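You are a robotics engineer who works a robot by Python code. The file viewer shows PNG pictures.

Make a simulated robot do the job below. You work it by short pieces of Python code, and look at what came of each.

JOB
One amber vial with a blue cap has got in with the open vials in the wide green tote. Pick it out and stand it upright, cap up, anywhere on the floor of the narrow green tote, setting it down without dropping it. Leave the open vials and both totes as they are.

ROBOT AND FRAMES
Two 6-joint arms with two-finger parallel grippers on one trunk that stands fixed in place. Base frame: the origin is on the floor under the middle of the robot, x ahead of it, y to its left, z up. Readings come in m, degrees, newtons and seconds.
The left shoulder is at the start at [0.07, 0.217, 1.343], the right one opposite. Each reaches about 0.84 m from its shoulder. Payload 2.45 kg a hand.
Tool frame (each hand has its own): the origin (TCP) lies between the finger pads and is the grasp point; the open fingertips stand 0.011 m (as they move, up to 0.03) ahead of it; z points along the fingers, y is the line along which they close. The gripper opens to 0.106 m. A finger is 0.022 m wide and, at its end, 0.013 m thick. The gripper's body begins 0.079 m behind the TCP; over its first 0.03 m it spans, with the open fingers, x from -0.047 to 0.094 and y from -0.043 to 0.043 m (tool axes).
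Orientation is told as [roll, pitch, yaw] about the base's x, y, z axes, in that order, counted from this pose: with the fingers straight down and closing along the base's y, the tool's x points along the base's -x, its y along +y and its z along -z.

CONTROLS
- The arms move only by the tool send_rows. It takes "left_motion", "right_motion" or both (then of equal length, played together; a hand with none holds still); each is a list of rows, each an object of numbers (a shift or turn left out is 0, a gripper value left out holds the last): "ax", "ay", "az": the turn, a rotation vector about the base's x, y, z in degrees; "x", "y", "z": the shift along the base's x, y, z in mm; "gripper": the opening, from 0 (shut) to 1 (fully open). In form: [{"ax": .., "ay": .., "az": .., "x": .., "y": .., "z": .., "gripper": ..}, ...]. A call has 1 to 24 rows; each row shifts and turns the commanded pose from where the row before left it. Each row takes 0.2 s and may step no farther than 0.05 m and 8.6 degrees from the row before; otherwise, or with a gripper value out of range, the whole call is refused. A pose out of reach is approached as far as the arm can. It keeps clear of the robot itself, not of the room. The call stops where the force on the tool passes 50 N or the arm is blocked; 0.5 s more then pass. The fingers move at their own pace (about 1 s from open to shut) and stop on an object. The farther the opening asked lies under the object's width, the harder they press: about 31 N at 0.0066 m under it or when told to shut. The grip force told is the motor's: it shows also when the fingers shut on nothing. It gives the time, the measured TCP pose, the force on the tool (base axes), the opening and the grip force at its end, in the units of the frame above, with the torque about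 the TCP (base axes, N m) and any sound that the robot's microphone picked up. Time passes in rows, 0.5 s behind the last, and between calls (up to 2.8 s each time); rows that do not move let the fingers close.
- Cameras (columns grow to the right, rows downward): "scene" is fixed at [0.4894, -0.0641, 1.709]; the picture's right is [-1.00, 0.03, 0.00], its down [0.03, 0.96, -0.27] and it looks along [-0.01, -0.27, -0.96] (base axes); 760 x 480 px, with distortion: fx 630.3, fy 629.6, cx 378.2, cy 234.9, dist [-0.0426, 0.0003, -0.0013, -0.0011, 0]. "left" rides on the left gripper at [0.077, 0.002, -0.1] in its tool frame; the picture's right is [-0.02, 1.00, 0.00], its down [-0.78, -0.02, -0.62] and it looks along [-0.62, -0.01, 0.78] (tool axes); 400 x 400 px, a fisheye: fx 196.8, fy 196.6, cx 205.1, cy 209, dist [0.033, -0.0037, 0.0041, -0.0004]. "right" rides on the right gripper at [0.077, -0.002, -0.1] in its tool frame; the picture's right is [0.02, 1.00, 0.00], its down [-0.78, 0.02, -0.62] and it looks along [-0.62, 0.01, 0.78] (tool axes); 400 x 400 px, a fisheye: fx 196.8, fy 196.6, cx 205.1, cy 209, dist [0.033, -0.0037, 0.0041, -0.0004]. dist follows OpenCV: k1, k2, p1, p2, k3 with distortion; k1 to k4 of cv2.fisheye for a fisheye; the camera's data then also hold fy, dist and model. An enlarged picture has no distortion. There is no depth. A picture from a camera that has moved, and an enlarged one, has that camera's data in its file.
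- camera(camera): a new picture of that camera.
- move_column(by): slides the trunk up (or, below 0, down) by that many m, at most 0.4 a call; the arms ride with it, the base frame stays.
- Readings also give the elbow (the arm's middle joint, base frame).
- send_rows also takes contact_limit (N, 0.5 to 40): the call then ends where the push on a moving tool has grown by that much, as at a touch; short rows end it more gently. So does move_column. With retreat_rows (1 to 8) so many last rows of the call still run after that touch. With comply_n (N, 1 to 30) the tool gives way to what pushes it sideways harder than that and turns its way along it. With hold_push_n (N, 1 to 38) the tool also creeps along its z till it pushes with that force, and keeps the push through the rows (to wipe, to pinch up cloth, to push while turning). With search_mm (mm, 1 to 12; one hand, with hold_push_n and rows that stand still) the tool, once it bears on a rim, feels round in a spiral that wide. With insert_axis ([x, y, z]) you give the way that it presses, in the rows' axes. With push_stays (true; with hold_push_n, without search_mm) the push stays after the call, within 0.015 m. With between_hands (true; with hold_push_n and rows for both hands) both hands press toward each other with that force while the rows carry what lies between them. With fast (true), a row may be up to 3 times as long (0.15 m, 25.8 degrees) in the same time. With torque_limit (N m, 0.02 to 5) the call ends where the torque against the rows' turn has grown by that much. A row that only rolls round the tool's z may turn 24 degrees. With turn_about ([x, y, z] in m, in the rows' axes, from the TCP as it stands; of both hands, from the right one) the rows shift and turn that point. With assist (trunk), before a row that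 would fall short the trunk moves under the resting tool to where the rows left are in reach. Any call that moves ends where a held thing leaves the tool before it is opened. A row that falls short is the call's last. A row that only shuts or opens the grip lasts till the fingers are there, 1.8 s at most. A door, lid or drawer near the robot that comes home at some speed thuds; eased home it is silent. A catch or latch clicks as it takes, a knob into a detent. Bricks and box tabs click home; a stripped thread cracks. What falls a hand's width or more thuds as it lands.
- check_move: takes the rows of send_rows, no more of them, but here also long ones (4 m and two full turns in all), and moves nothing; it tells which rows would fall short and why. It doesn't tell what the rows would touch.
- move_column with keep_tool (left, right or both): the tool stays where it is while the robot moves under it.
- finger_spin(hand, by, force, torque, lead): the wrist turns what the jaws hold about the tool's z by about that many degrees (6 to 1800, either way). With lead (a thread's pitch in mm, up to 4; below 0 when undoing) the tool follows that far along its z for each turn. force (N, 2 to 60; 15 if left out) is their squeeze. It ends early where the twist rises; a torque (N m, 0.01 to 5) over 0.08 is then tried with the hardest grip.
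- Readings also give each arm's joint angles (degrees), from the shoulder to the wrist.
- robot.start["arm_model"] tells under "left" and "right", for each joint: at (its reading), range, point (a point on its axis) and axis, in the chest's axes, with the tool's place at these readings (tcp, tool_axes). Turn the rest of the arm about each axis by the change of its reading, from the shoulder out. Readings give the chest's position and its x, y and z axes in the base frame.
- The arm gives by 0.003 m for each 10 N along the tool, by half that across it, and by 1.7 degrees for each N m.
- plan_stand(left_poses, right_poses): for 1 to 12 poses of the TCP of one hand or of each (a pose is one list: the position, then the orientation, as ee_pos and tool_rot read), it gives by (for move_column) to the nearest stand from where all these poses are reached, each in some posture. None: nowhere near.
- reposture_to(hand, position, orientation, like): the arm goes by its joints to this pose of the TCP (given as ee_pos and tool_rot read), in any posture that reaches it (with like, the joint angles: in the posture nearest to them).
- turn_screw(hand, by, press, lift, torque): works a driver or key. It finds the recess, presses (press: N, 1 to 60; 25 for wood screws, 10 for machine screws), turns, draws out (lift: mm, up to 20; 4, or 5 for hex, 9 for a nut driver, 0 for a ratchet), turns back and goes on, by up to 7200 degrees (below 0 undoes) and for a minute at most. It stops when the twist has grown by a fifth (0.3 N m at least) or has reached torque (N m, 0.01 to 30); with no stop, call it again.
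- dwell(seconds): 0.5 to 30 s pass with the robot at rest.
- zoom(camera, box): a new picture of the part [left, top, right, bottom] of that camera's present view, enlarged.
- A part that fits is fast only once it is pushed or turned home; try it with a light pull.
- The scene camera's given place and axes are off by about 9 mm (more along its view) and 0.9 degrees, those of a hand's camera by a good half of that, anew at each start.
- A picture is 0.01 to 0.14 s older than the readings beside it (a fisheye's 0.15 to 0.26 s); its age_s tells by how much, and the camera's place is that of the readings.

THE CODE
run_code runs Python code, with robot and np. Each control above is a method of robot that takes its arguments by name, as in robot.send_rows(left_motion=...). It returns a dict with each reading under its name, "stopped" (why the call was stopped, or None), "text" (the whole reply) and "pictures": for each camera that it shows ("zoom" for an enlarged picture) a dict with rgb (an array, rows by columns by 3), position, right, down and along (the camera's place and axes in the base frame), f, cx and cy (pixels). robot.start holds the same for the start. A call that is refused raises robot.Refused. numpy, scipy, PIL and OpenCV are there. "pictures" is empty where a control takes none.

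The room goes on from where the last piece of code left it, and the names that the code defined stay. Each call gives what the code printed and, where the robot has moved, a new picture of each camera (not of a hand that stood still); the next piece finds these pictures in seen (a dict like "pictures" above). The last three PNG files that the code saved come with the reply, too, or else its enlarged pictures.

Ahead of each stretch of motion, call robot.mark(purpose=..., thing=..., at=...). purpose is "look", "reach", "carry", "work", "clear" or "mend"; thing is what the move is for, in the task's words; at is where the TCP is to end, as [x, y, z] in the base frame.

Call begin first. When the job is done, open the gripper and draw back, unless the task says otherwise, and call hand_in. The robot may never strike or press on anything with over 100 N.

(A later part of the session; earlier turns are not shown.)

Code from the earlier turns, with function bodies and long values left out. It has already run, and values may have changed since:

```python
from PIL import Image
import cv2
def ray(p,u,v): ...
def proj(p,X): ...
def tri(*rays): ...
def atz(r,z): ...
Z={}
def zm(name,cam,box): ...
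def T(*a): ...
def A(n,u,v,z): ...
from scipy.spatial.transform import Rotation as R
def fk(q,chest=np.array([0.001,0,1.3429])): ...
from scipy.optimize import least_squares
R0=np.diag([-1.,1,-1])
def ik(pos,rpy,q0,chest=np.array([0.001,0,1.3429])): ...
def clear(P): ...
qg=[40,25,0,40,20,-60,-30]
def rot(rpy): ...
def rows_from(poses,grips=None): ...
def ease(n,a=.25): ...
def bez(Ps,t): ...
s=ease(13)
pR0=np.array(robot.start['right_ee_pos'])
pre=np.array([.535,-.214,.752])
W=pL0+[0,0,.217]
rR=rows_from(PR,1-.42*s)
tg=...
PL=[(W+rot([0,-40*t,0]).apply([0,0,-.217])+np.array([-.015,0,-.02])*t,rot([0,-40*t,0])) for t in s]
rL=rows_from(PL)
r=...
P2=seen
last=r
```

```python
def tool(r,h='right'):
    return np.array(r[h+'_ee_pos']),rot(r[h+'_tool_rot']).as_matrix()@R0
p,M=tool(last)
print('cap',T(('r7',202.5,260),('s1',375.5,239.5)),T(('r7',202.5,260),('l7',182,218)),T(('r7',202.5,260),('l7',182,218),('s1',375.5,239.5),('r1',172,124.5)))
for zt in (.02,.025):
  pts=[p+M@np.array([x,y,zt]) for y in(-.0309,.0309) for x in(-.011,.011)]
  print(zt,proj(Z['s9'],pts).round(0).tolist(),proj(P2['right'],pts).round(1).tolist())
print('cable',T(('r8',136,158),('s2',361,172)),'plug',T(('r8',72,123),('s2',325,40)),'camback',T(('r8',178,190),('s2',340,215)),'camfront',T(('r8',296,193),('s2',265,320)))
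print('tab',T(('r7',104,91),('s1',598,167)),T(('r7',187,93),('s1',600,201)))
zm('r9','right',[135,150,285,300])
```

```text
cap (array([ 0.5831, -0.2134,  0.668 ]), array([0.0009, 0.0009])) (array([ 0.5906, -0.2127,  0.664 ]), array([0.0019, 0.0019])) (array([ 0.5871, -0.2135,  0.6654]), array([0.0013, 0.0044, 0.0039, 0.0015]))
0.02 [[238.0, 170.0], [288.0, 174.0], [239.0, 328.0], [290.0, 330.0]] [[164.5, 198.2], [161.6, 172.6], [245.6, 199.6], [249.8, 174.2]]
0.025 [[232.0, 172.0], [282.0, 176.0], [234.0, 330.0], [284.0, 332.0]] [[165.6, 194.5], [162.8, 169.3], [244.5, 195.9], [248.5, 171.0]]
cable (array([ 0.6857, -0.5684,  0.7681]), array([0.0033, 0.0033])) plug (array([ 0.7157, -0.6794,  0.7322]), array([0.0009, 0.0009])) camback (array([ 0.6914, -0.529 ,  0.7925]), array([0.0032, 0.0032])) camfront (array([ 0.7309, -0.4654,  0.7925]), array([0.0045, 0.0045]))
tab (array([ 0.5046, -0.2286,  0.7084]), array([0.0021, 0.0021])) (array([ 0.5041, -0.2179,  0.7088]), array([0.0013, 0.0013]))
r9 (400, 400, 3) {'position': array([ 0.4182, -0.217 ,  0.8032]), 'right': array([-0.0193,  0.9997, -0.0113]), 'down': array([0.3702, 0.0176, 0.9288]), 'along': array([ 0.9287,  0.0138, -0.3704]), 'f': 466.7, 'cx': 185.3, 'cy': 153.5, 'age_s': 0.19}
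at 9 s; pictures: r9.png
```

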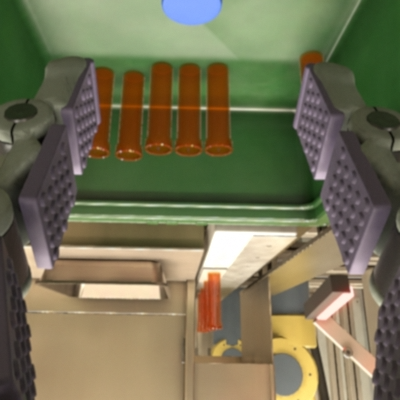

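```python
def intool(n,u,v,y):
    o,d=ray(Z[n],u,v);o=M.T@(o-p);d=M.T@d;return o+d*(y-o[1])/d[1]
for u,v,y in((93,62,-.0309),(100,122,-.0309),(66,112,-.0309),(81,174,-.0309),(305,65,.0309),(294,126,.0309),(334,117,.0309),(316,180,.0309)):
    X=intool('r9',u,v,y);print(X,proj(Z['s9'],p+M@X).round(0))
Pk,_=fk(last['right_joint angles'],np.array(last['chest position']))
wr=p-M[:,2]*.217
print(wr,Pk[5],proj(Z['s9'],[wr,wr+[0,.035,0],wr+[0,.03,0],wr-[0,.03,0]]))
print(proj(P2['scene'],[Pk[1],Pk[3]]))
```

```text
[ 0.0019 -0.0309  0.0392] [[246. 180.]]
[-0.0224 -0.0309  0.0396] [[190. 177.]]
[ 0.0085 -0.0309 -0.0008] [[306. 164.]]
[-0.0167 -0.0309  0.0041] [[242. 162.]]
[0.0175 0.0309 0.01  ] [[317. 328.]]
[-0.0013  0.0309  0.0088] [[275. 326.]]
[ 0.0202  0.0309 -0.0183] [[358. 319.]]
[ 0.0015  0.0309 -0.0175] [[313. 317.]]
[ 0.4255 -0.2153  0.9414] [ 0.4247 -0.213   0.9452] [[603.9649 137.9014]
 [609.491  249.6835]
 [608.6932 233.5459]
 [599.3345  44.2367]]
[[758.9604 254.4645]
 [596.9619 303.9864]]
at 9 s; pictures: none, as the robot has not moved
```

```python
zm('l9','left',[60,140,350,300])
zm('s10','scene',[325,265,395,355])
zm('r10','right',[145,160,195,210]);zm('r11','right',[235,160,285,210])
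im=Image.new('RGB',(800,400));im.paste(Image.fromarray(Z['r10']['rgb']),(0,0));im.paste(Image.fromarray(Z['r11']['rgb']),(400,0));im.save('r1011.png')
Image.fromarray(Z['l9']['rgb']).resize((800,800),Image.LANCZOS).save('l9b.png');Image.fromarray(Z['s10']['rgb']).save('s10b.png')
```

```text
l9 (400, 400, 3) {'position': array([0.4242, 0.2198, 0.9169]), 'right': array([0.0172, 0.9998, 0.0132]), 'down': array([ 0.2021, -0.0165,  0.9792]), 'along': array([ 0.9792, -0.0142, -0.2023]), 'f': 207.3, 'cx': 200.0, 'cy': 182.8, 'age_s': 0.198}
s10 (479, 760, 3) {'position': array([ 0.4894, -0.0641,  1.709 ]), 'right': array([-0.9996,  0.0278,  0.    ]), 'down': array([ 0.0268,  0.9619, -0.2721]), 'along': array([-0.0076, -0.272 , -0.9623]), 'f': 3339.7, 'cx': 476.3, 'cy': -159.8, 'age_s': 0.13}
r10 (400, 400, 3) {'position': array([ 0.4182, -0.217 ,  0.8032]), 'right': array([-0.0193,  0.9997, -0.0113]), 'down': array([0.3702, 0.0176, 0.9288]), 'along': array([ 0.9287,  0.0138, -0.3704]), 'f': 1485.1, 'cx': 475.6, 'cy': 390.3, 'age_s': 0.19}
r11 (400, 400, 3) {'position': array([ 0.4182, -0.217 ,  0.8032]), 'right': array([-0.0193,  0.9997, -0.0113]), 'down': array([0.3702, 0.0176, 0.9288]), 'along': array([ 0.9287,  0.0138, -0.3704]), 'f': 1414.7, 'cx': -216.9, 'cy': 385.8, 'age_s': 0.19}
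at 9 s; pictures: r1011.png, l9b.png, s10b.png
```

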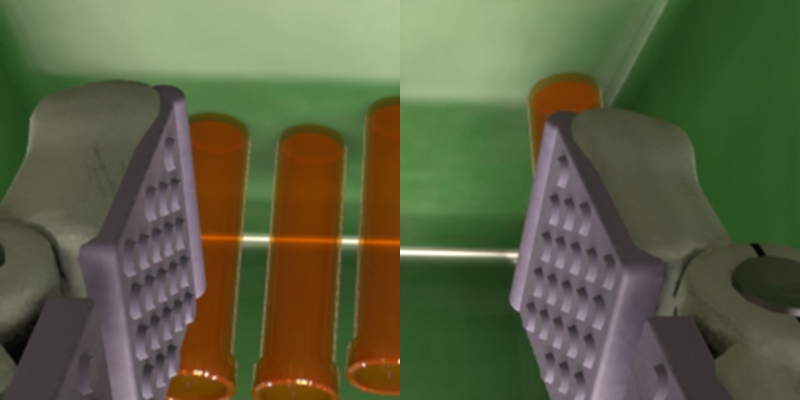

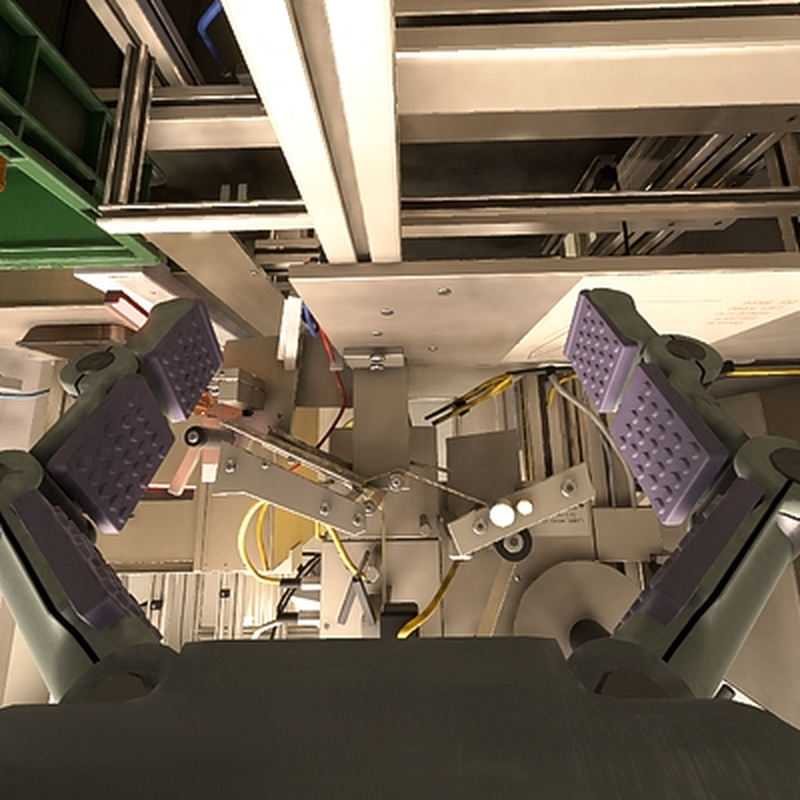

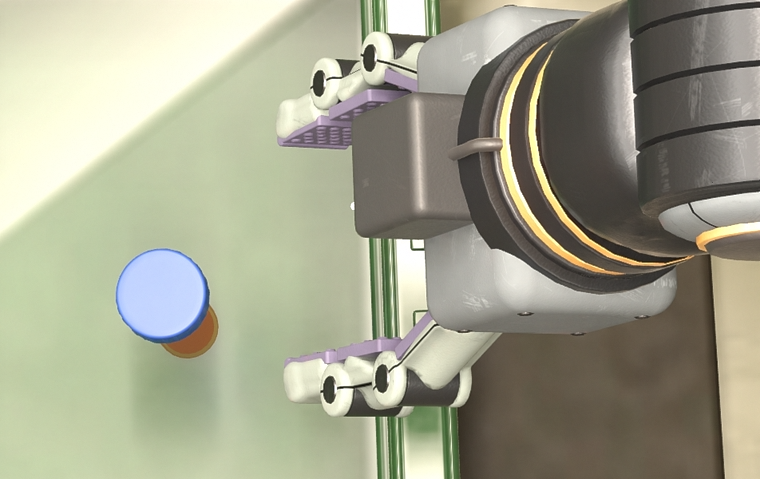

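```python
pL,ML=tool(last,'left')
def camof(n): return {'s':0,'r':1,'l':2}[n[0]]
def corr(n,x,pic=None):
    q=dict(pic if pic is not None else Z[n]);c=camof(n);B=np.array([q['right'],q['down'],q['along']]).T
    q['position']=np.array(q['position'])+B@x[6*c:6*c+3];B2=B@R.from_rotvec(x[6*c+3:6*c+6]).as_matrix()
    q['right'],q['down'],q['along']=B2.T;return q
pts={'cap':[('r7',202.5,260,1),('l7',182,218,1),('s1',375.5,239.5,1),('r1',172,124.5,.7)],
 'slot':[('s2',528,341,3),('r2',210,208,1.5)],'slot2':[('s2',377,349,3),('r2',229,252,1.5)],
 'hole':[('s3',588,4,1),('r2',300,75,1)],'hole2':[('s3',248,20,1),('r2',322,212,1)],
 'vt1':[('s3',289,399,1),('r1',230.5,186.5,1)],'vb1':[('s3',315,402,1.5),('r1',221,139,1.5),('r11',165,95,5)],
 'vt2':[('s3',248,112,1),('r1',89,196,1)],'vb2':[('s3',275,132,1.5),('r1',91,149,1.5)],
 'vt3':[('s3',242,187,1),('r1',125.5,196.5,1),('r9',128.5,154.5,1)],'vb3':[('s3',271,202,1),('r10',313,146,4)],
 'vt6':[('s3',262,290,1),('r1',177,191.5,1),('r9',218.5,149,1)],
 'vb4':[('s3',279,168,1),('r10',216,133,4)],
 'tab1':[('r7',104,91,2),('s1',598,167,1.5)],'tab2':[('r7',187,93,2),('s1',600,201,1.5)],'tab3':[('r7',324,97,2),('s1',601,255,1.5)],
 'lens':[('s2',193,390,2),('l3',76,295,2),('l6',156,158,2)],
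 'postn':[('s5',381,248,2),('r4',220,234,2)],'postf':[('s5',308,251,2),('r4',227,278,2)],
 'beam1':[('r6',266,31,1.5),('l8',66,197,1.5)],'beam2':[('r6',297,31,1.5),('l8',175,196,1.5)],
 'plug':[('r8',72,123,3),('s2',325,40,3)]}
names=list(pts);X0=np.array([T(*[o[:3] for o in pts[k]])[0] for k in names])
g=.0309
def res(x):
    w,zt,L=x[18:21];X=x[21:].reshape(-1,3);o=[]
    for k,Xi in zip(names,X):
        for n,u,v,sg in pts[k]: o+=list((proj(corr(n,x),Xi)[0]-[u,v])/sg)
    zr=zt-L
    for n,u,v,c,sg in [('r10',181,92,(w,-g,zt),4),('r11',149,117,(w,g,zt),4),('r10',204,294,(-w,-g,zt),4),('r11',111,305,(-w,g,zt),4),('r10',110,248,(w,-g,zr),5),('r11',234,268,(w,g,zr),5),('r9',81,174,(-w,-g,zr),2),('r9',316,180,(-w,g,zr),2),
        ('s10',279,145,(-w,-g,zt),2),('s10',286,361,(-w,g,zt),2),('s10',319,120,(-w,-g,zr),3),('s10',328,351,(-w,g,zr),3)]:
        o+=list((proj(corr(n,x),p+M@np.array(c))[0]-[u,v])/sg)
    G=.053;z1=.011
    for u,v,c in [(203,302,(w,-G,z1)),(581,291,(w,G,z1)),(223,364,(-w,-G,z1)),(564,355,(-w,G,z1)),(168,368,(w,-G,z1-L)),(620,348,(w,G,z1-L)),(190,417,(-w,-G,z1-L)),(597,411,(-w,G,z1-L))]:
        o+=list((proj(corr('l9',x),pL+ML@np.array(c))[0]-[u/2,v/2])/2)
    o+=list(x[:18]/np.r_[.005,.005,.009,[.01]*3,[.003]*3,[.006]*3,[.003]*3,[.006]*3])+[(w-.011)/.001,(zt-.023)/.005,(L-.025)/.01]
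    return np.array(o)
sol=least_squares(res,np.r_[np.zeros(18),.011,.023,.025,X0.ravel()],x_scale=.01,loss='soft_l1');xc=sol.x
print(xc[:18].reshape(3,6),xc[18:21],np.sqrt(np.mean(sol.fun**2)))
sd=np.sqrt(np.diag(np.linalg.inv(sol.jac.T@sol.jac)))
for k,Xi,si in zip(names,xc[21:].reshape(-1,3),sd[21:].reshape(-1,3)):print(k,Xi,si)
def AC(n,u,v,z): return atz(ray(corr(n,xc),u,v),z)
```

```text
[[-0.0014 -0.0025  0.0116 -0.0059 -0.0093  0.0214]
 [-0.0034 -0.0004  0.0028 -0.0004 -0.0012 -0.0045]
 [ 0.0022  0.0028  0.0117  0.0039 -0.0075  0.0044]] [0.0108 0.0227 0.0258] 0.7746445780706646
cap [ 0.5976 -0.2162  0.6567] [0.0015 0.0004 0.0022]
slot [ 0.6024 -0.4928  0.6923] [0.0025 0.002  0.0035]
slot2 [ 0.693  -0.4928  0.6916] [0.0028 0.0022 0.0035]
hole [ 0.5424 -0.4204  0.5669] [0.002  0.0015 0.0038]
hole2 [ 0.8267 -0.4212  0.5665] [0.0032 0.002  0.0038]
vt1 [ 0.7633 -0.1085  0.6523] [0.0026 0.0011 0.003 ]
vb1 [ 0.7636 -0.108   0.5734] [0.0029 0.0013 0.0031]
vt2 [ 0.7989 -0.3215  0.6529] [0.0027 0.0014 0.0032]
vb2 [ 0.7997 -0.3226  0.5739] [0.0032 0.0018 0.0045]
vt3 [ 0.802  -0.2647  0.6519] [0.0026 0.0011 0.0024]
vb3 [ 0.8015 -0.2652  0.574 ] [0.0029 0.0014 0.003 ]
vt6 [ 0.785  -0.1872  0.6517] [0.0026 0.0009 0.0023]
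vb4 [ 0.7958 -0.2926  0.5738] [0.0029 0.0014 0.0031]
tab1 [ 0.5181 -0.2316  0.6947] [0.0013 0.0004 0.0023]
tab2 [ 0.5179 -0.2204  0.6948] [0.0013 0.0004 0.0023]
tab3 [ 0.5183 -0.2021  0.6944] [0.0013 0.0004 0.0022]
lens [ 0.7761 -0.4388  0.7756] [0.0029 0.0026 0.0031]
postn [ 0.2844 -0.4774  0.506 ] [0.002  0.0025 0.0075]
postf [ 0.3269 -0.479   0.504 ] [0.0021 0.0025 0.0069]
beam1 [0.4261 0.1714 0.7961] [0.0011 0.0009 0.0021]
beam2 [0.4273 0.2189 0.7952] [0.0013 0.0008 0.0024]
plug [ 0.7165 -0.6772  0.7338] [0.0025 0.0042 0.0039]
at 9 s; pictures: none, as the robot has not moved
```

```python
def line(d,n,a=.3,g0=None,g1=None):
    s=ease(n,a);P=[(np.array(d)*t,rot([0,0,0])) for t in s]
    return rows_from(P,None if g0 is None else g0+(g1-g0)*s)
gp=np.array([.5905,-.2162,.6625])
robot.mark(purpose='reach',thing='amber vial with the blue cap',at=gp.tolist())
last=r=robot.send_rows(right_motion=line(gp-p,8)); print(r['text'])
zm('r12','right',[150,125,265,240]); zm('s11','scene',[280,270,440,370])
```

```text
t: 10.5
left_ee_pos: [0.5478, 0.2173, 0.8893]
left_tool_rot: [0.0, -40.0, 0.1]
left_wrist_force: [-0.1, -0.5, -0.4]
left_wrist_torque: [0.03, -0.02, 0.01]
left_gripper_width: 0.1061
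left_gripper_force: 0.0
left_joint angles: [23.6, 0.2, 0.0, 126.0, 0.2, -109.5, 0.2]
left_elbow: [0.2128, 0.2186, 0.7941]
right_ee_pos: [0.5933, -0.2156, 0.6618]
right_tool_rot: [-0.1, -29.7, 0.2]
right_wrist_force: [0.0, 0.0, -0.5]
right_wrist_torque: [-0.02, 0.0, 0.01]
right_gripper_width: 0.0617
right_gripper_force: 0.1
right_joint angles: [13.7, -0.3, 0.0, 95.8, -0.3, -79.8, -0.1]
right_elbow: [0.1686, -0.2146, 0.7726]
right joints allow a turn about the tool's z of: [170.0, -170.0]
trunk travel left (down, up): [-0.526, 0.414]
chest position: [0.0027, 0.001, 1.055]
chest axes: [[1.0, 0.0, -0.0028], [0.0, 1.0, -0.0001], [0.0028, 0.0, 1.0]]
r12 (400, 400, 3) {'position': array([ 0.477 , -0.2173,  0.7115]), 'right': array([-0.0211,  0.9997, -0.0108]), 'down': array([0.3743, 0.0178, 0.9271]), 'along': array([ 0.927 ,  0.0155, -0.3746]), 'f': 628.0, 'cx': 191.0, 'cy': 295.0, 'age_s': 0.195}
s11 (479, 760, 3) {'position': array([ 0.4894, -0.0641,  1.709 ]), 'right': array([-0.9996,  0.0278,  0.    ]), 'down': array([ 0.0268,  0.9619, -0.2721]), 'along': array([-0.0076, -0.272 , -0.9623]), 'f': 2984.4, 'cx': 466.1, 'cy': -165.1, 'age_s': 0.135}
at 11 s; pictures: scene, right, r12.png, s11.png
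```

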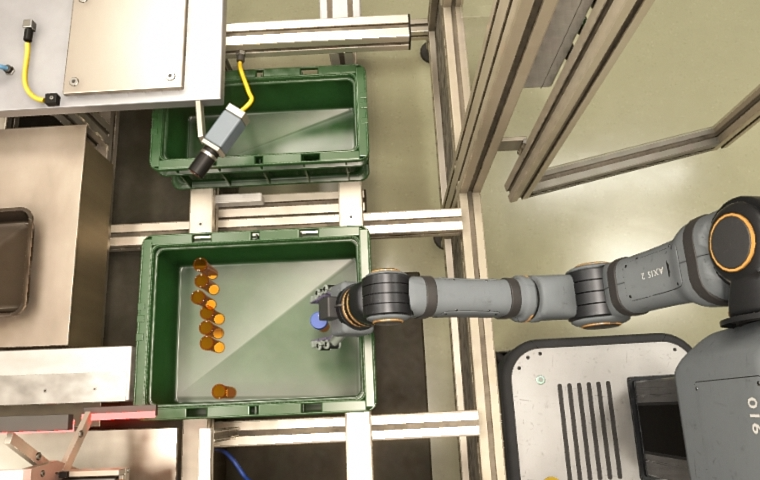

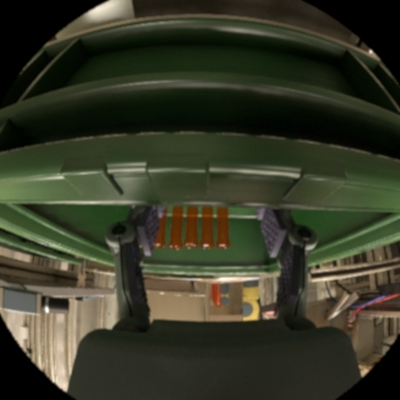

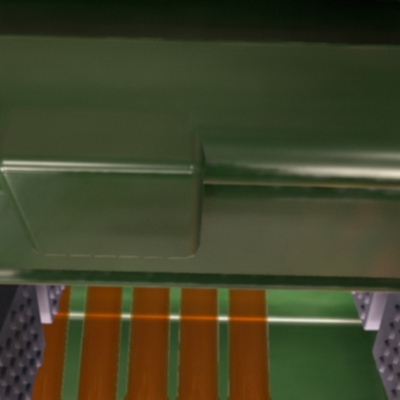

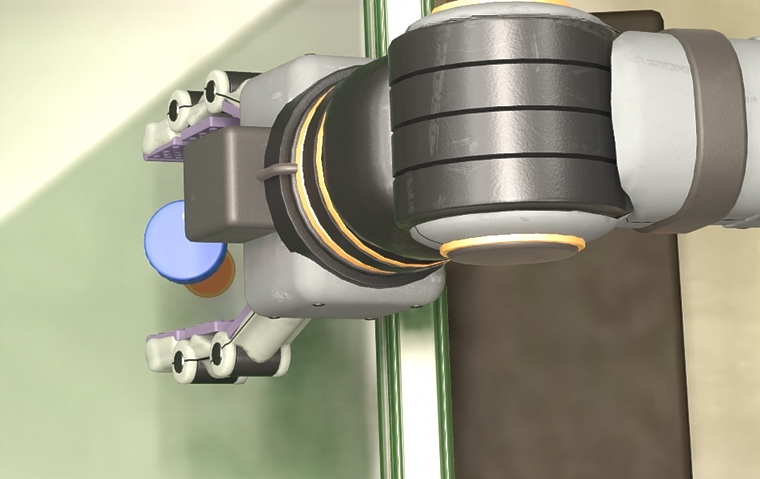

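```python
last=r=robot.send_rows(right_motion=[dict(gripper=.215)]); print(r['text'])
zm('s12','scene',[280,270,440,370])
for nm,a in dict(in_near_py=('s2',640,325,.692),in_mid_py=('s2',530,327,.692),lip_near_my=('s2',660,98,.692),out_near_my=('s2',685,76,.692),out_near_py=('s2',695,352,.692),out_mid_py=('s2',530,358,.692),floor_near_my=('s2',650,201,.573),floor_mid_my=('s2',530,205,.573),
  beam_end_py=('s7',570,106,.75),vialbot=('s1',398,270,.573),wide_my=('s3',500,30,.692)).items():
    print(nm,AC(*a))
for u,v in [(481,0),(400,0),(308,251),(381,248)]:
    o,d=ray(corr('s5',xc),u,v); print([ (o+d*(y-o[1])/d[1]).round(3) for y in(-0.465,-0.478)])
```

```text
t: 12.0
left_ee_pos: [0.5475, 0.2167, 0.8893]
left_tool_rot: [0.0, -40.0, 0.1]
left_wrist_force: [0.0, 0.0, 0.2]
left_mean force: [0.11, 0.02, 0.16]
left_wrist_torque: [0.0, 0.03, -0.01]
left_gripper_width: 0.1061
left_gripper_force: 0.1
left_joint angles: [23.6, 0.2, 0.0, 126.0, 0.2, -109.5, 0.2]
left_elbow: [0.2128, 0.2186, 0.7941]
right_ee_pos: [0.5933, -0.2152, 0.6621]
right_tool_rot: [-0.1, -30.1, 0.1]
right_wrist_force: [-0.7, 0.0, 0.9]
right_mean force: [-0.17, 0.03, 0.42]
right_wrist_torque: [-0.02, 0.02, -0.01]
right_gripper_width: 0.0286
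right_gripper_force: 17.8
right_joint angles: [13.5, -0.2, 0.0, 96.0, -0.3, -79.3, -0.1]
right_elbow: [0.1677, -0.2139, 0.7715]
right joints allow a turn about the tool's z of: [170.0, -170.0]
trunk travel left (down, up): [-0.526, 0.414]
chest position: [0.0026, 0.001, 1.055]
chest axes: [[1.0, 0.0, -0.0028], [0.0, 1.0, 0.0], [0.0028, 0.0, 1.0]]
s12 (479, 760, 3) {'position': array([ 0.4894, -0.0641,  1.709 ]), 'right': array([-0.9996,  0.0278,  0.    ]), 'down': array([ 0.0268,  0.9619, -0.2721]), 'along': array([-0.0076, -0.272 , -0.9623]), 'f': 2984.4, 'cx': 466.1, 'cy': -165.1, 'age_s': 0.137}
in_near_py [ 0.535  -0.4997  0.692 ]
in_mid_py [ 0.601  -0.5018  0.692 ]
lip_near_my [ 0.5175 -0.6509  0.692 ]
out_near_my [ 0.5013 -0.6654  0.692 ]
out_near_py [ 0.5028 -0.4806  0.692 ]
out_mid_py [ 0.6014 -0.4819  0.692 ]
floor_near_my [ 0.5304 -0.6414  0.573 ]
floor_mid_my [ 0.6125 -0.6428  0.573 ]
beam_end_py [ 0.4213 -0.6847  0.75  ]
vialbot [ 0.5979 -0.2161  0.573 ]
wide_my [ 0.6023 -0.3651  0.692 ]
[array([ 0.293, -0.465,  0.861]), array([ 0.287, -0.478,  0.834])]
[array([ 0.329, -0.465,  0.865]), array([ 0.323, -0.478,  0.838])]
[array([ 0.332, -0.465,  0.543]), array([ 0.327, -0.478,  0.505])]
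[array([ 0.291, -0.465,  0.542]), array([ 0.284, -0.478,  0.504])]
at 12 s; pictures: scene, right, s12.png
```

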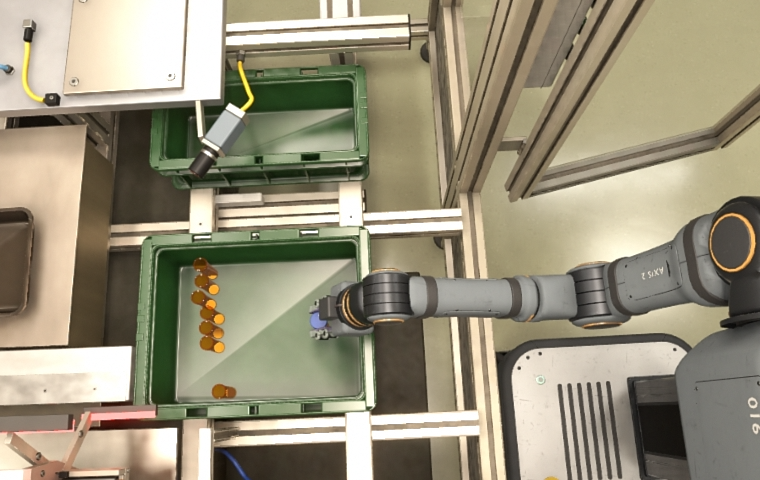

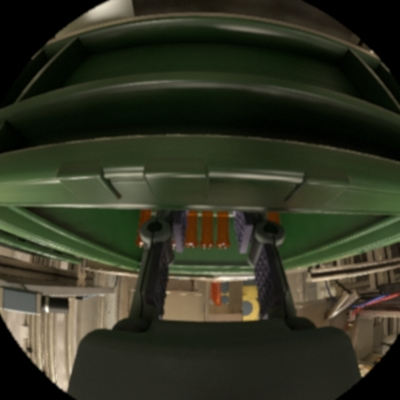

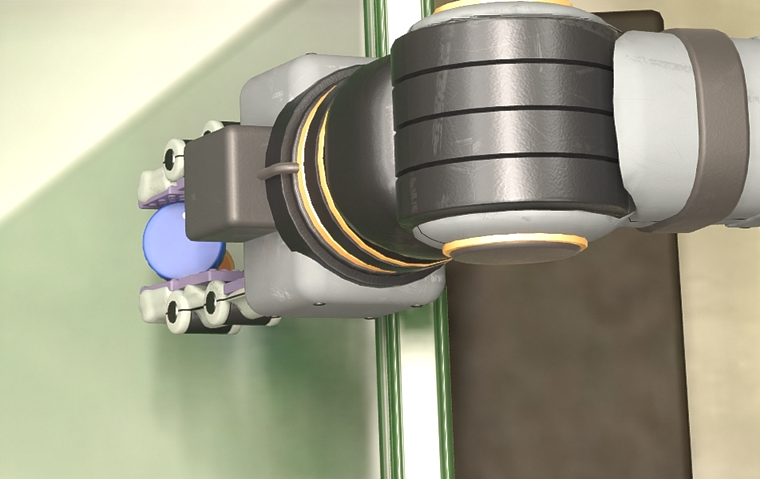

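```python
pg,Mg=tool(last)
top=np.array([.597,-.56,.809])
path=np.array([bez([pg,pg+[0,0,.10],[.594,-.235,.809],[.595,-.32,.809]],t) for t in np.linspace(0,1,60)]+list(np.linspace([.595,-.32,.809],top,60)[1:]))
L=np.r_[0,np.cumsum(np.linalg.norm(np.diff(path,axis=0),axis=1))];L/=L[-1]
s=ease(21,.2)
yw=np.r_[np.zeros(4),-90*ease(15,.22),-90,-90]
PC=[(np.array([np.interp(t,L,path[:,k]) for k in range(3)]),rot([0,-30,y])) for t,y in zip(s,yw)]
rC=rows_from(PC);q=last['right_joint angles'];ch=np.array(last['chest position'])
for (pp,_),y in zip(PC,yw):
    q,e=ik(pp,[0,-30,y],q,ch);print(pp,round(y),q.round(0),round(e,4),round(clear(fk(q,ch)[0]),3))
print(robot.check_move(right_motion=rC+[dict(z=-160)])['text'])
```

```text
[ 0.5933 -0.2152  0.6621] 0 [ 14.   0.   0.  95.   0. -79.   0.] 0.0 0.235
[ 0.5933 -0.2152  0.6653] 0 [ 14.   0.   0.  96.   0. -79.   0.] 0.0 0.235
[ 0.5933 -0.2153  0.6749] 0 [ 14.   0.   0.  97.   0. -81.   0.] 0.0 0.235
[ 0.5933 -0.2159  0.6908] 0 [ 15.   0.   0.  98.   0. -84.   0.] 0.0 0.234
[ 0.5934 -0.2176  0.713 ] 0 [ 17.   1.   0. 101.   1. -87.   0.] 0.0 0.232
[ 0.5935 -0.2221  0.7394] -1 [ 19.   1.   0. 103.   1. -92.   1.] 0.0 0.229
[ 0.5937 -0.231   0.7646] -5 [ 21.   2.   0. 104.  -1. -96.   4.] 0.0 0.226
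[ 0.594  -0.2466  0.7862] -10 [ 24.   3.   0. 105.  -2. -99.   9.] 0.0 0.22
[ 0.5943 -0.269   0.8006] -18 [  26.    5.    0.  105.   -4. -102.   15.] 0.0 0.211
[ 0.5947 -0.2948  0.8074] -26 [  27.    7.    0.  103.   -5. -103.   22.] 0.0 0.197
[ 0.595  -0.3215  0.809 ] -33 [  29.   10.    0.  101.   -6. -104.   28.] 0.0 0.183
[ 0.5952 -0.3483  0.809 ] -41 [  30.   13.    0.   98.   -7. -105.   34.] 0.0 0.171
[ 0.5955 -0.3751  0.809 ] -49 [  32.   15.    0.   95.   -7. -105.   40.] 0.0 0.16
[ 0.5957 -0.4019  0.809 ] -57 [  34.   17.    0.   91.   -8. -105.   46.] 0.0 0.15
[ 0.5959 -0.4286  0.809 ] -64 [  36.   19.    0.   86.   -9. -106.   51.] 0.0 0.14
[ 0.5961 -0.4554  0.809 ] -72 [  39.   21.    0.   80.  -10. -106.   56.] 0.0 0.13
[ 0.5964 -0.4822  0.809 ] -80 [  43.   22.    0.   73.  -11. -105.   61.] 0.0 0.121
[ 0.5966 -0.509   0.809 ] -85 [  47.   24.    0.   66.  -12. -104.   65.] 0.0 0.112
[ 0.5968 -0.5313  0.809 ] -89 [  50.   25.    0.   60.  -12. -102.   67.] 0.0 0.104
[ 0.5969 -0.5472  0.809 ] -90 [  51.   27.    0.   56.  -12. -100.   67.] 0.0 0.098
[ 0.597  -0.5568  0.809 ] -90 [ 52.  27.   0.  54. -12. -99.  66.] 0.0 0.094
[ 0.597 -0.56   0.809] -90 [ 53.  28.   0.  54. -12. -98.  66.] 0.0 0.092
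every row is in reach
at 12 s; pictures: scene
```

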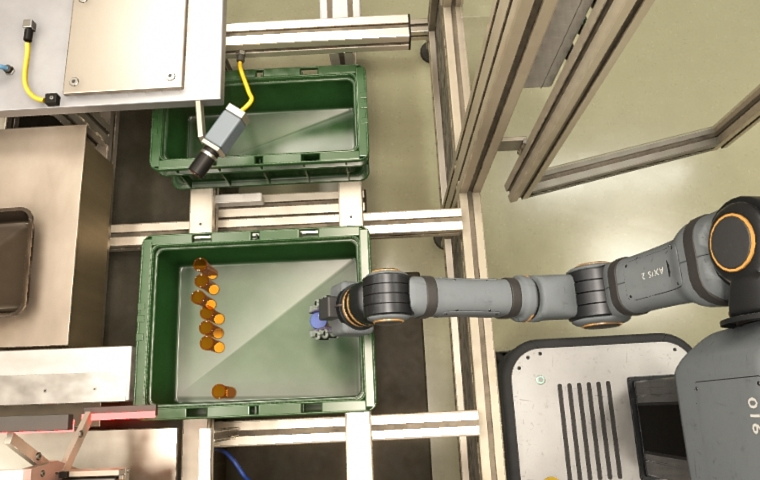

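```python
robot.mark(purpose='carry',thing='amber vial with the blue cap, to the floor of the narrow green tote',at=[.597,-.56,.662])
last=r=robot.send_rows(right_motion=rC); print(r['text'])
zm('r13','right',[120,60,290,230]); zm('s13','scene',[220,60,520,280])
```

```text
t: 17.4
left_ee_pos: [0.548, 0.2153, 0.888]
left_tool_rot: [0.1, -40.0, 0.0]
left_wrist_force: [0.2, 0.2, 0.2]
left_wrist_torque: [0.0, 0.02, 0.01]
left_gripper_width: 0.1061
left_gripper_force: 0.0
left_joint angles: [23.5, 0.2, 0.0, 126.1, 0.2, -109.5, 0.2]
left_elbow: [0.2128, 0.2186, 0.7941]
right_ee_pos: [0.5938, -0.5594, 0.8087]
right_tool_rot: [-0.1, -30.0, -89.8]
right_wrist_force: [0.4, -0.5, -0.1]
right_wrist_torque: [-0.01, -0.04, 0.03]
right_gripper_width: 0.0286
right_gripper_force: 18.0
right_joint angles: [51.4, 27.9, 0.0, 56.6, -11.0, -99.8, 66.2]
right_elbow: [0.2935, -0.3572, 0.9133]
right joints allow a turn about the tool's z of: [100.0, -230.0]
trunk travel left (down, up): [-0.526, 0.414]
chest position: [0.0041, -0.0008, 1.0535]
chest axes: [[1.0, 0.0, -0.0033], [0.0, 1.0, 0.0009], [0.0033, -0.0009, 1.0]]
r13 (400, 400, 3) {'position': array([ 0.5929, -0.4432,  0.8567]), 'right': array([ 0.9997,  0.0208, -0.0117]), 'down': array([ 0.0185, -0.3687,  0.9293]), 'along': array([ 0.015 , -0.9293, -0.369 ]), 'f': 353.1, 'cx': 200.2, 'cy': 355.2, 'age_s': 0.169}
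s13 (479, 760, 3) {'position': array([ 0.4894, -0.0641,  1.709 ]), 'right': array([-0.9996,  0.0278,  0.    ]), 'down': array([ 0.0268,  0.9619, -0.2721]), 'along': array([-0.0076, -0.272 , -0.9623]), 'f': 1364.3, 'cx': 397.5, 'cy': 380.8, 'age_s': 0.109}
at 17 s; pictures: scene, right, r13.png, s13.png
```

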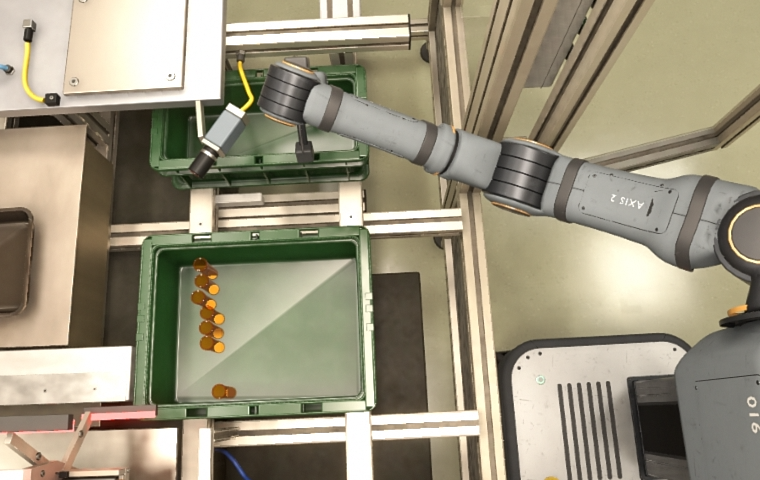

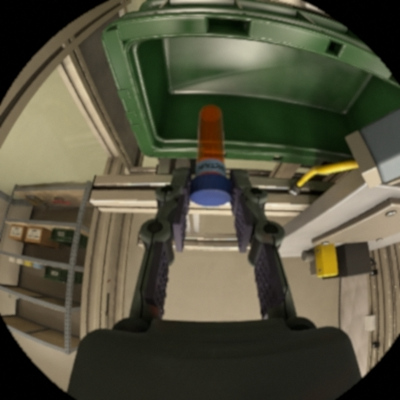

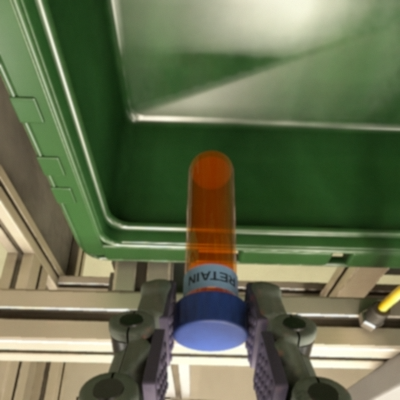

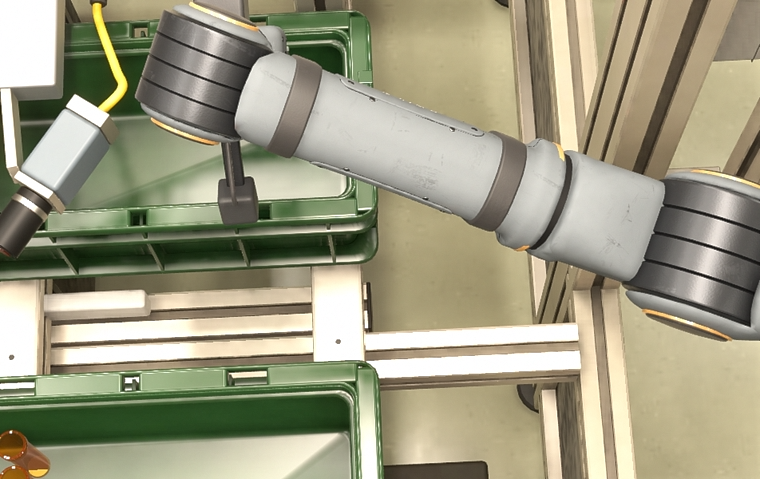

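```python
p,M=tool(last)
capT=Mg.T@(np.array([.5976,-.2162,.6567])-pg); botT=Mg.T@(np.array([.5976,-.2162,.5735])-pg)
zm('r14','right',[155,95,270,210])
c=corr('r14',xc);im=cv2.resize(Z['r14']['rgb'],(800,800),interpolation=cv2.INTER_CUBIC).copy()
an=np.linspace(0,2*np.pi,36)
for C,rad in((p+M@capT,.0143),(p+M@botT,.0105)):
    for u,v in proj(c,C+rad*np.c_[np.cos(an),np.sin(an),0*an]): cv2.circle(im,(int(2*u+1),int(2*v+1)),1,(255,255,255),-1)
Image.fromarray(im).save('ov.png')
def TC(*a): return tri(*[ray(corr(n,xc),u,v) for n,u,v in a])
print('floor corner',TC(('r13',133,118),('s2',648,203)),'slot',TC(('r13',339,255),('s2',381,98)))
print(p+M@capT,p+M@botT)
print('near slot',atz(ray(corr('r',xc,seen['right']),228,26),.692),'inner lip',atz(ray(corr('r',xc,seen['right']),225,37),.692))
```

```text
r14 (400, 400, 3) {'position': array([ 0.5929, -0.4432,  0.8567]), 'right': array([ 0.9997,  0.0208, -0.0117]), 'down': array([ 0.0185, -0.3687,  0.9293]), 'along': array([ 0.015 , -0.9293, -0.369 ]), 'f': 590.7, 'cx': 172.7, 'cy': 396.8, 'age_s': 0.169}
floor corner (array([ 0.5329, -0.6445,  0.5667]), [0.001451361377515425, 0.0014513613775157129]) slot (array([ 0.6936, -0.6621,  0.6871]), [0.0017976943545659728, 0.0017976943545659411])
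[ 0.5928 -0.5637  0.8033] [ 0.5928 -0.5635  0.7201]
near slot [ 0.6047 -0.493   0.692 ] inner lip [ 0.6032 -0.5026  0.692 ]
at 17 s; pictures: r14.png, ov.png
```

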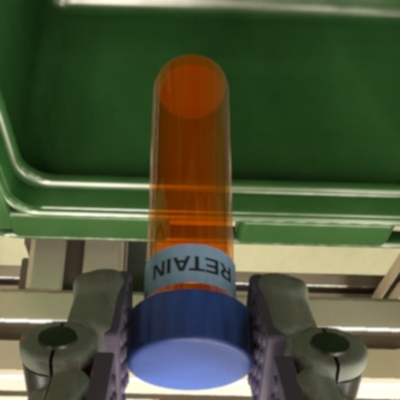

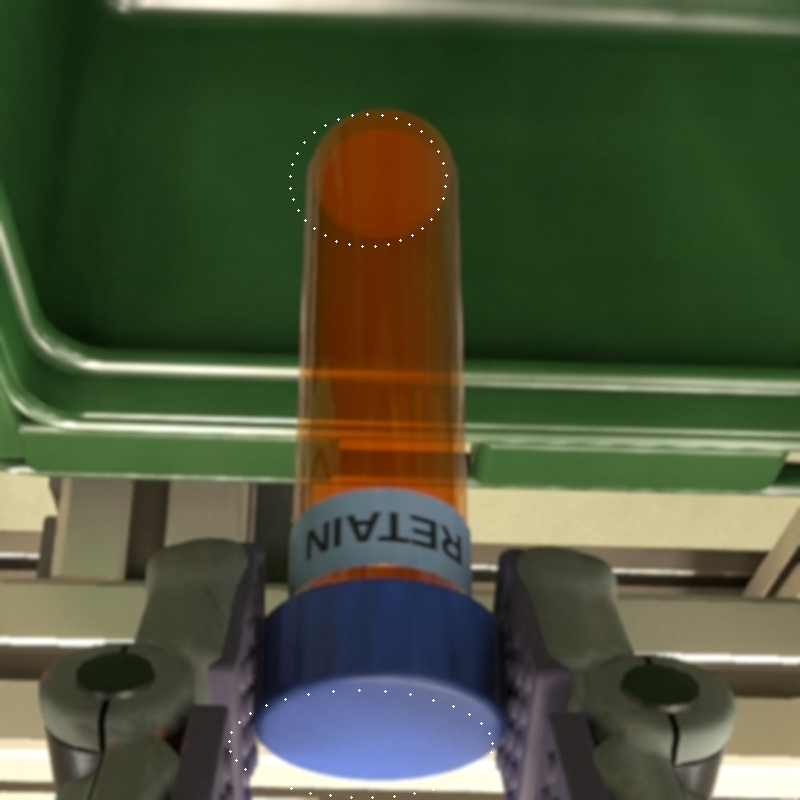

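```python
last=r=robot.send_rows(right_motion=line([0,-.001,-.139],10,.35)); print(r['stopped'],r['right_ee_pos'],r['right_tool_rot'],r['right_wrist_force'])
if not r['stopped'] and np.linalg.norm(r['right_wrist_force'])<2.5:
    last=r=robot.send_rows(right_motion=[dict(z=-1.0)]*16,contact_limit=2.0)
print(r['text'])
zm('r15','right',[155,95,270,210]); zm('s14','scene',[240,80,380,200])
```

```text
None [0.5976, -0.5587, 0.6702] [0.1, -29.9, -89.8] [-0.2, 0.7, -1.0]
t: 22.4
left_ee_pos: [0.548, 0.2154, 0.8878]
left_tool_rot: [0.0, -39.9, 0.0]
left_wrist_force: [-0.1, 0.4, -0.4]
left_wrist_torque: [0.0, 0.02, 0.01]
left_gripper_width: 0.1061
left_gripper_force: 0.1
left_joint angles: [23.5, 0.2, 0.0, 126.1, 0.2, -109.5, 0.2]
left_elbow: [0.2128, 0.2186, 0.7941]
right_ee_pos: [0.5968, -0.5607, 0.6622]
right_tool_rot: [0.0, -29.9, -89.7]
right_wrist_force: [-0.8, 0.6, 0.4]
right_wrist_torque: [0.0, 0.02, -0.01]
right_gripper_width: 0.0286
right_gripper_force: 18.0
right_joint angles: [49.1, 24.0, 0.0, 35.2, -13.3, -77.6, 74.4]
right_elbow: [0.2954, -0.3376, 0.8986]
right joints allow a turn about the tool's z of: [90.0, -240.0]
trunk travel left (down, up): [-0.527, 0.413]
chest position: [0.0041, -0.0007, 1.0535]
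chest axes: [[1.0, 0.0, -0.0033], [0.0, 1.0, 0.0008], [0.0033, -0.0008, 1.0]]
stopped in row 11 (right hand): the force on the tool changed by as much as was asked; the commanded pose now lies on the row's line, as far along as the tool got
r15 (400, 400, 3) {'position': array([ 0.5959, -0.4443,  0.7115]), 'right': array([ 0.9997,  0.0198, -0.0127]), 'down': array([ 0.0191, -0.3693,  0.9291]), 'along': array([ 0.0136, -0.9292, -0.3696]), 'f': 590.7, 'cx': 172.7, 'cy': 396.8, 'age_s': 0.181}
s14 (479, 760, 3) {'position': array([ 0.4894, -0.0641,  1.709 ]), 'right': array([-0.9996,  0.0278,  0.    ]), 'down': array([ 0.0268,  0.9619, -0.2721]), 'along': array([-0.0076, -0.272 , -0.9623]), 'f': 2504.8, 'cx': 651.6, 'cy': 617.9, 'age_s': 0.121}
at 22 s; pictures: scene, right, r15.png, s14.png
```

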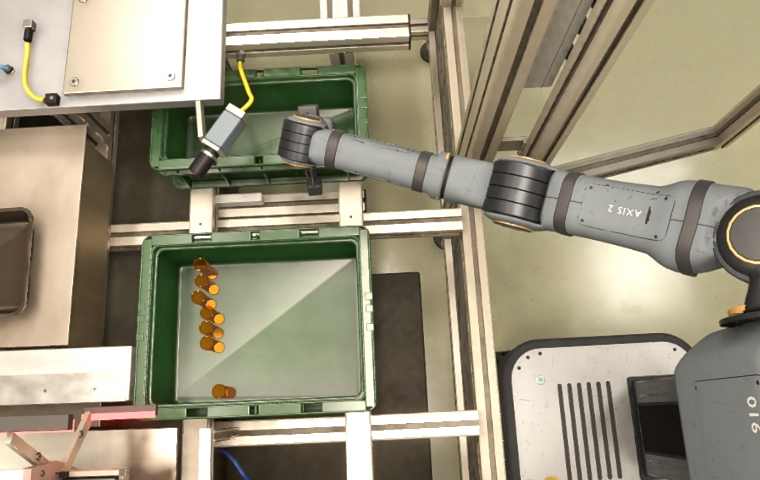

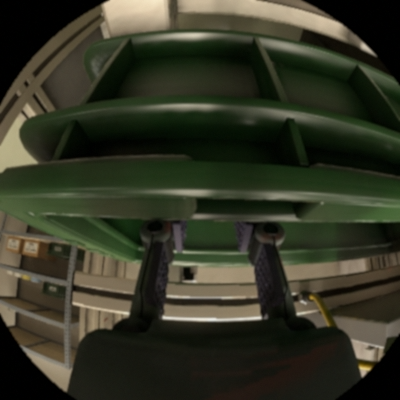

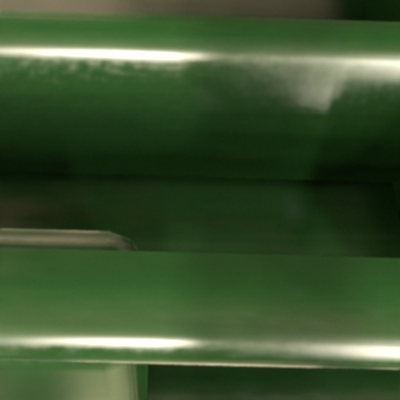

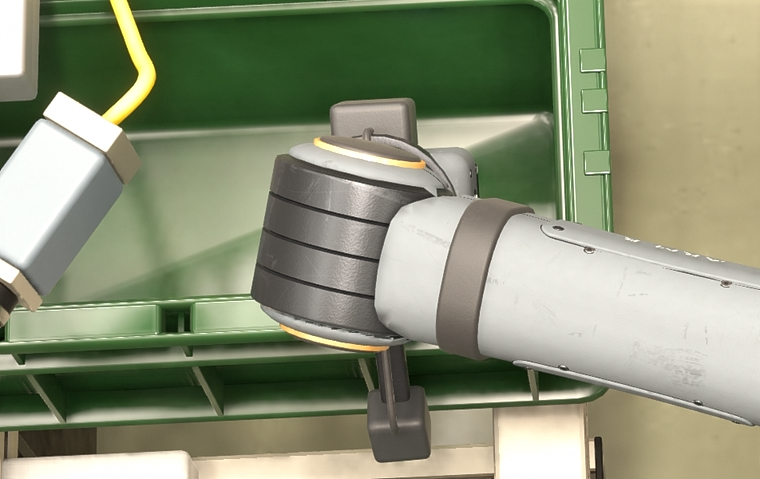

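```python
p,M=tool(last); end=np.array([.59,-.41,.825])
PB=[(bez([p,p+[0,.045,.125],end],t),rot([0,0,0])) for t in ease(10,.35)]
rB=[dict(gripper=.30),dict(gripper=.52)]+rows_from(PB)
print(robot.check_move(right_motion=rB)['text'])
robot.mark(purpose='clear',thing='amber vial with the blue cap',at=end.tolist())
last=r=robot.send_rows(right_motion=rB); print(r['text'])
zm('r16','right',[165,85,255,175]); zm('s15','scene',[260,95,360,175]); zm('s16','scene',[110,215,410,425])
```

```text
every row is in reach
t: 26.1
left_ee_pos: [0.5479, 0.2158, 0.8878]
left_tool_rot: [0.0, -39.9, 0.0]
left_wrist_force: [-0.3, -0.6, -0.7]
left_wrist_torque: [-0.01, 0.02, -0.03]
left_gripper_width: 0.1061
left_gripper_force: 0.0
left_joint angles: [23.5, 0.2, 0.0, 126.1, 0.2, -109.5, 0.2]
left_elbow: [0.2128, 0.2186, 0.7941]
right_ee_pos: [0.5888, -0.4121, 0.8241]
right_tool_rot: [-0.1, -29.9, -89.7]
right_wrist_force: [0.4, 0.0, 0.0]
right_wrist_torque: [0.0, 0.01, -0.02]
right_gripper_width: 0.0557
right_gripper_force: 0.0
right_joint angles: [45.1, 12.5, 0.0, 76.3, -23.1, -115.3, 70.1]
right_elbow: [0.2956, -0.2817, 0.8679]
right joints allow a turn about the tool's z of: [100.0, -240.0]
trunk travel left (down, up): [-0.527, 0.413]
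chest position: [0.0041, -0.0003, 1.0535]
chest axes: [[1.0, 0.0, -0.0033], [0.0, 1.0, 0.0004], [0.0033, -0.0004, 1.0]]
r16 (400, 400, 3) {'position': array([ 0.5865, -0.2966,  0.8727]), 'right': array([ 0.9997,  0.0203, -0.013 ]), 'down': array([ 0.0196, -0.3703,  0.9287]), 'along': array([ 0.014 , -0.9286, -0.3706]), 'f': 713.8, 'cx': 178.4, 'cy': 524.6, 'age_s': 0.185}
s15 (479, 760, 3) {'position': array([ 0.4894, -0.0641,  1.709 ]), 'right': array([-0.9996,  0.0278,  0.    ]), 'down': array([ 0.0268,  0.9619, -0.2721]), 'along': array([-0.0076, -0.272 , -0.9623]), 'f': 3751.9, 'cx': 786.6, 'cy': 835.6, 'age_s': 0.125}
s16 (479, 760, 3) {'position': array([ 0.4894, -0.0641,  1.709 ]), 'right': array([-0.9996,  0.0278,  0.    ]), 'down': array([ 0.0268,  0.9619, -0.2721]), 'along': array([-0.0076, -0.272 , -0.9623]), 'f': 1419.3, 'cx': 649.3, 'cy': 44.8, 'age_s': 0.125}
at 26 s; pictures: scene, right, r16.png, s15.png, s16.png
```

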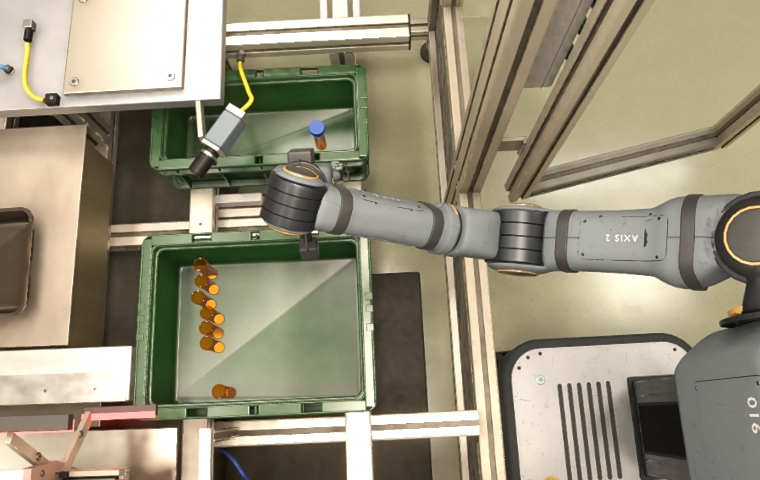

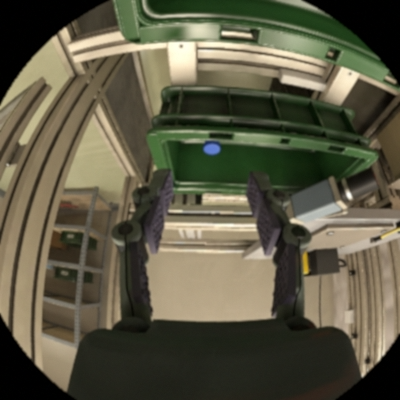

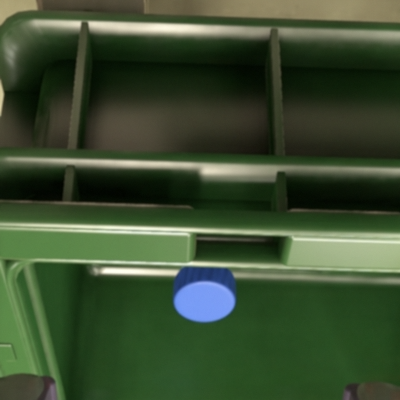

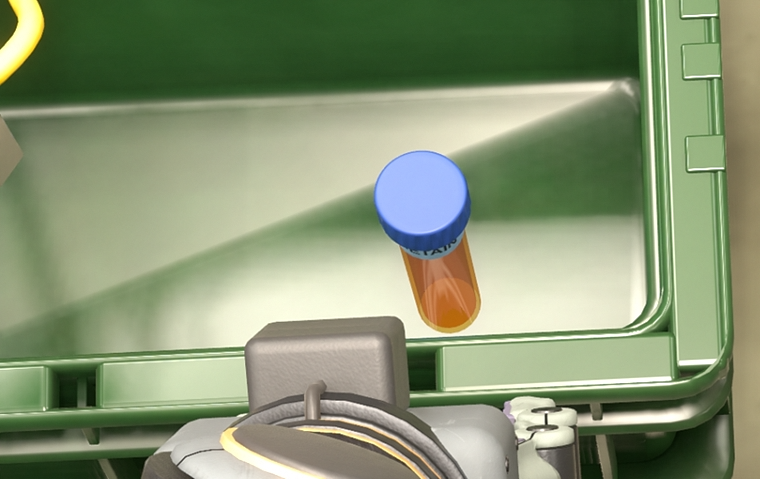

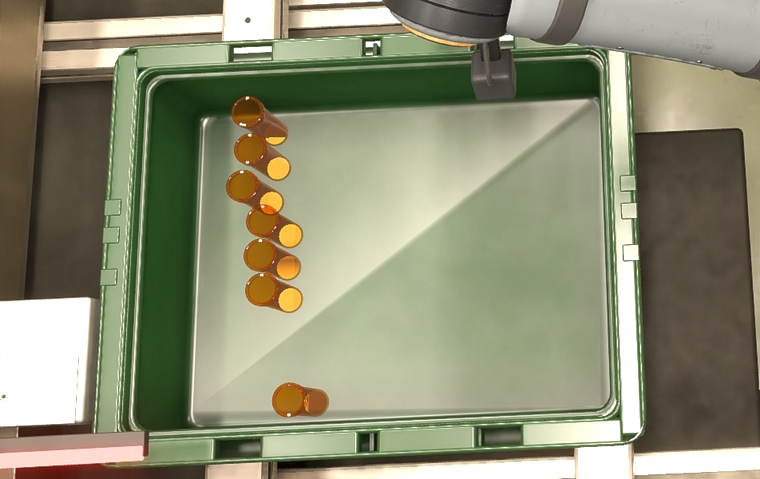

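```python
print(TC(('s15',421.5,192),('r16',205,302)),AC('s15',421.5,192,.6567),AC('s15',450,304,.5735))
```

```text
(array([ 0.5957, -0.5674,  0.6532]), [0.0014971285447397335, 0.0014971285447399826]) [ 0.5939 -0.5655  0.6567] [ 0.5937 -0.5651  0.5735]
at 26 s; pictures: none, as the robot has not moved
```

Request:
hand_in()

```text
Handed in.
```

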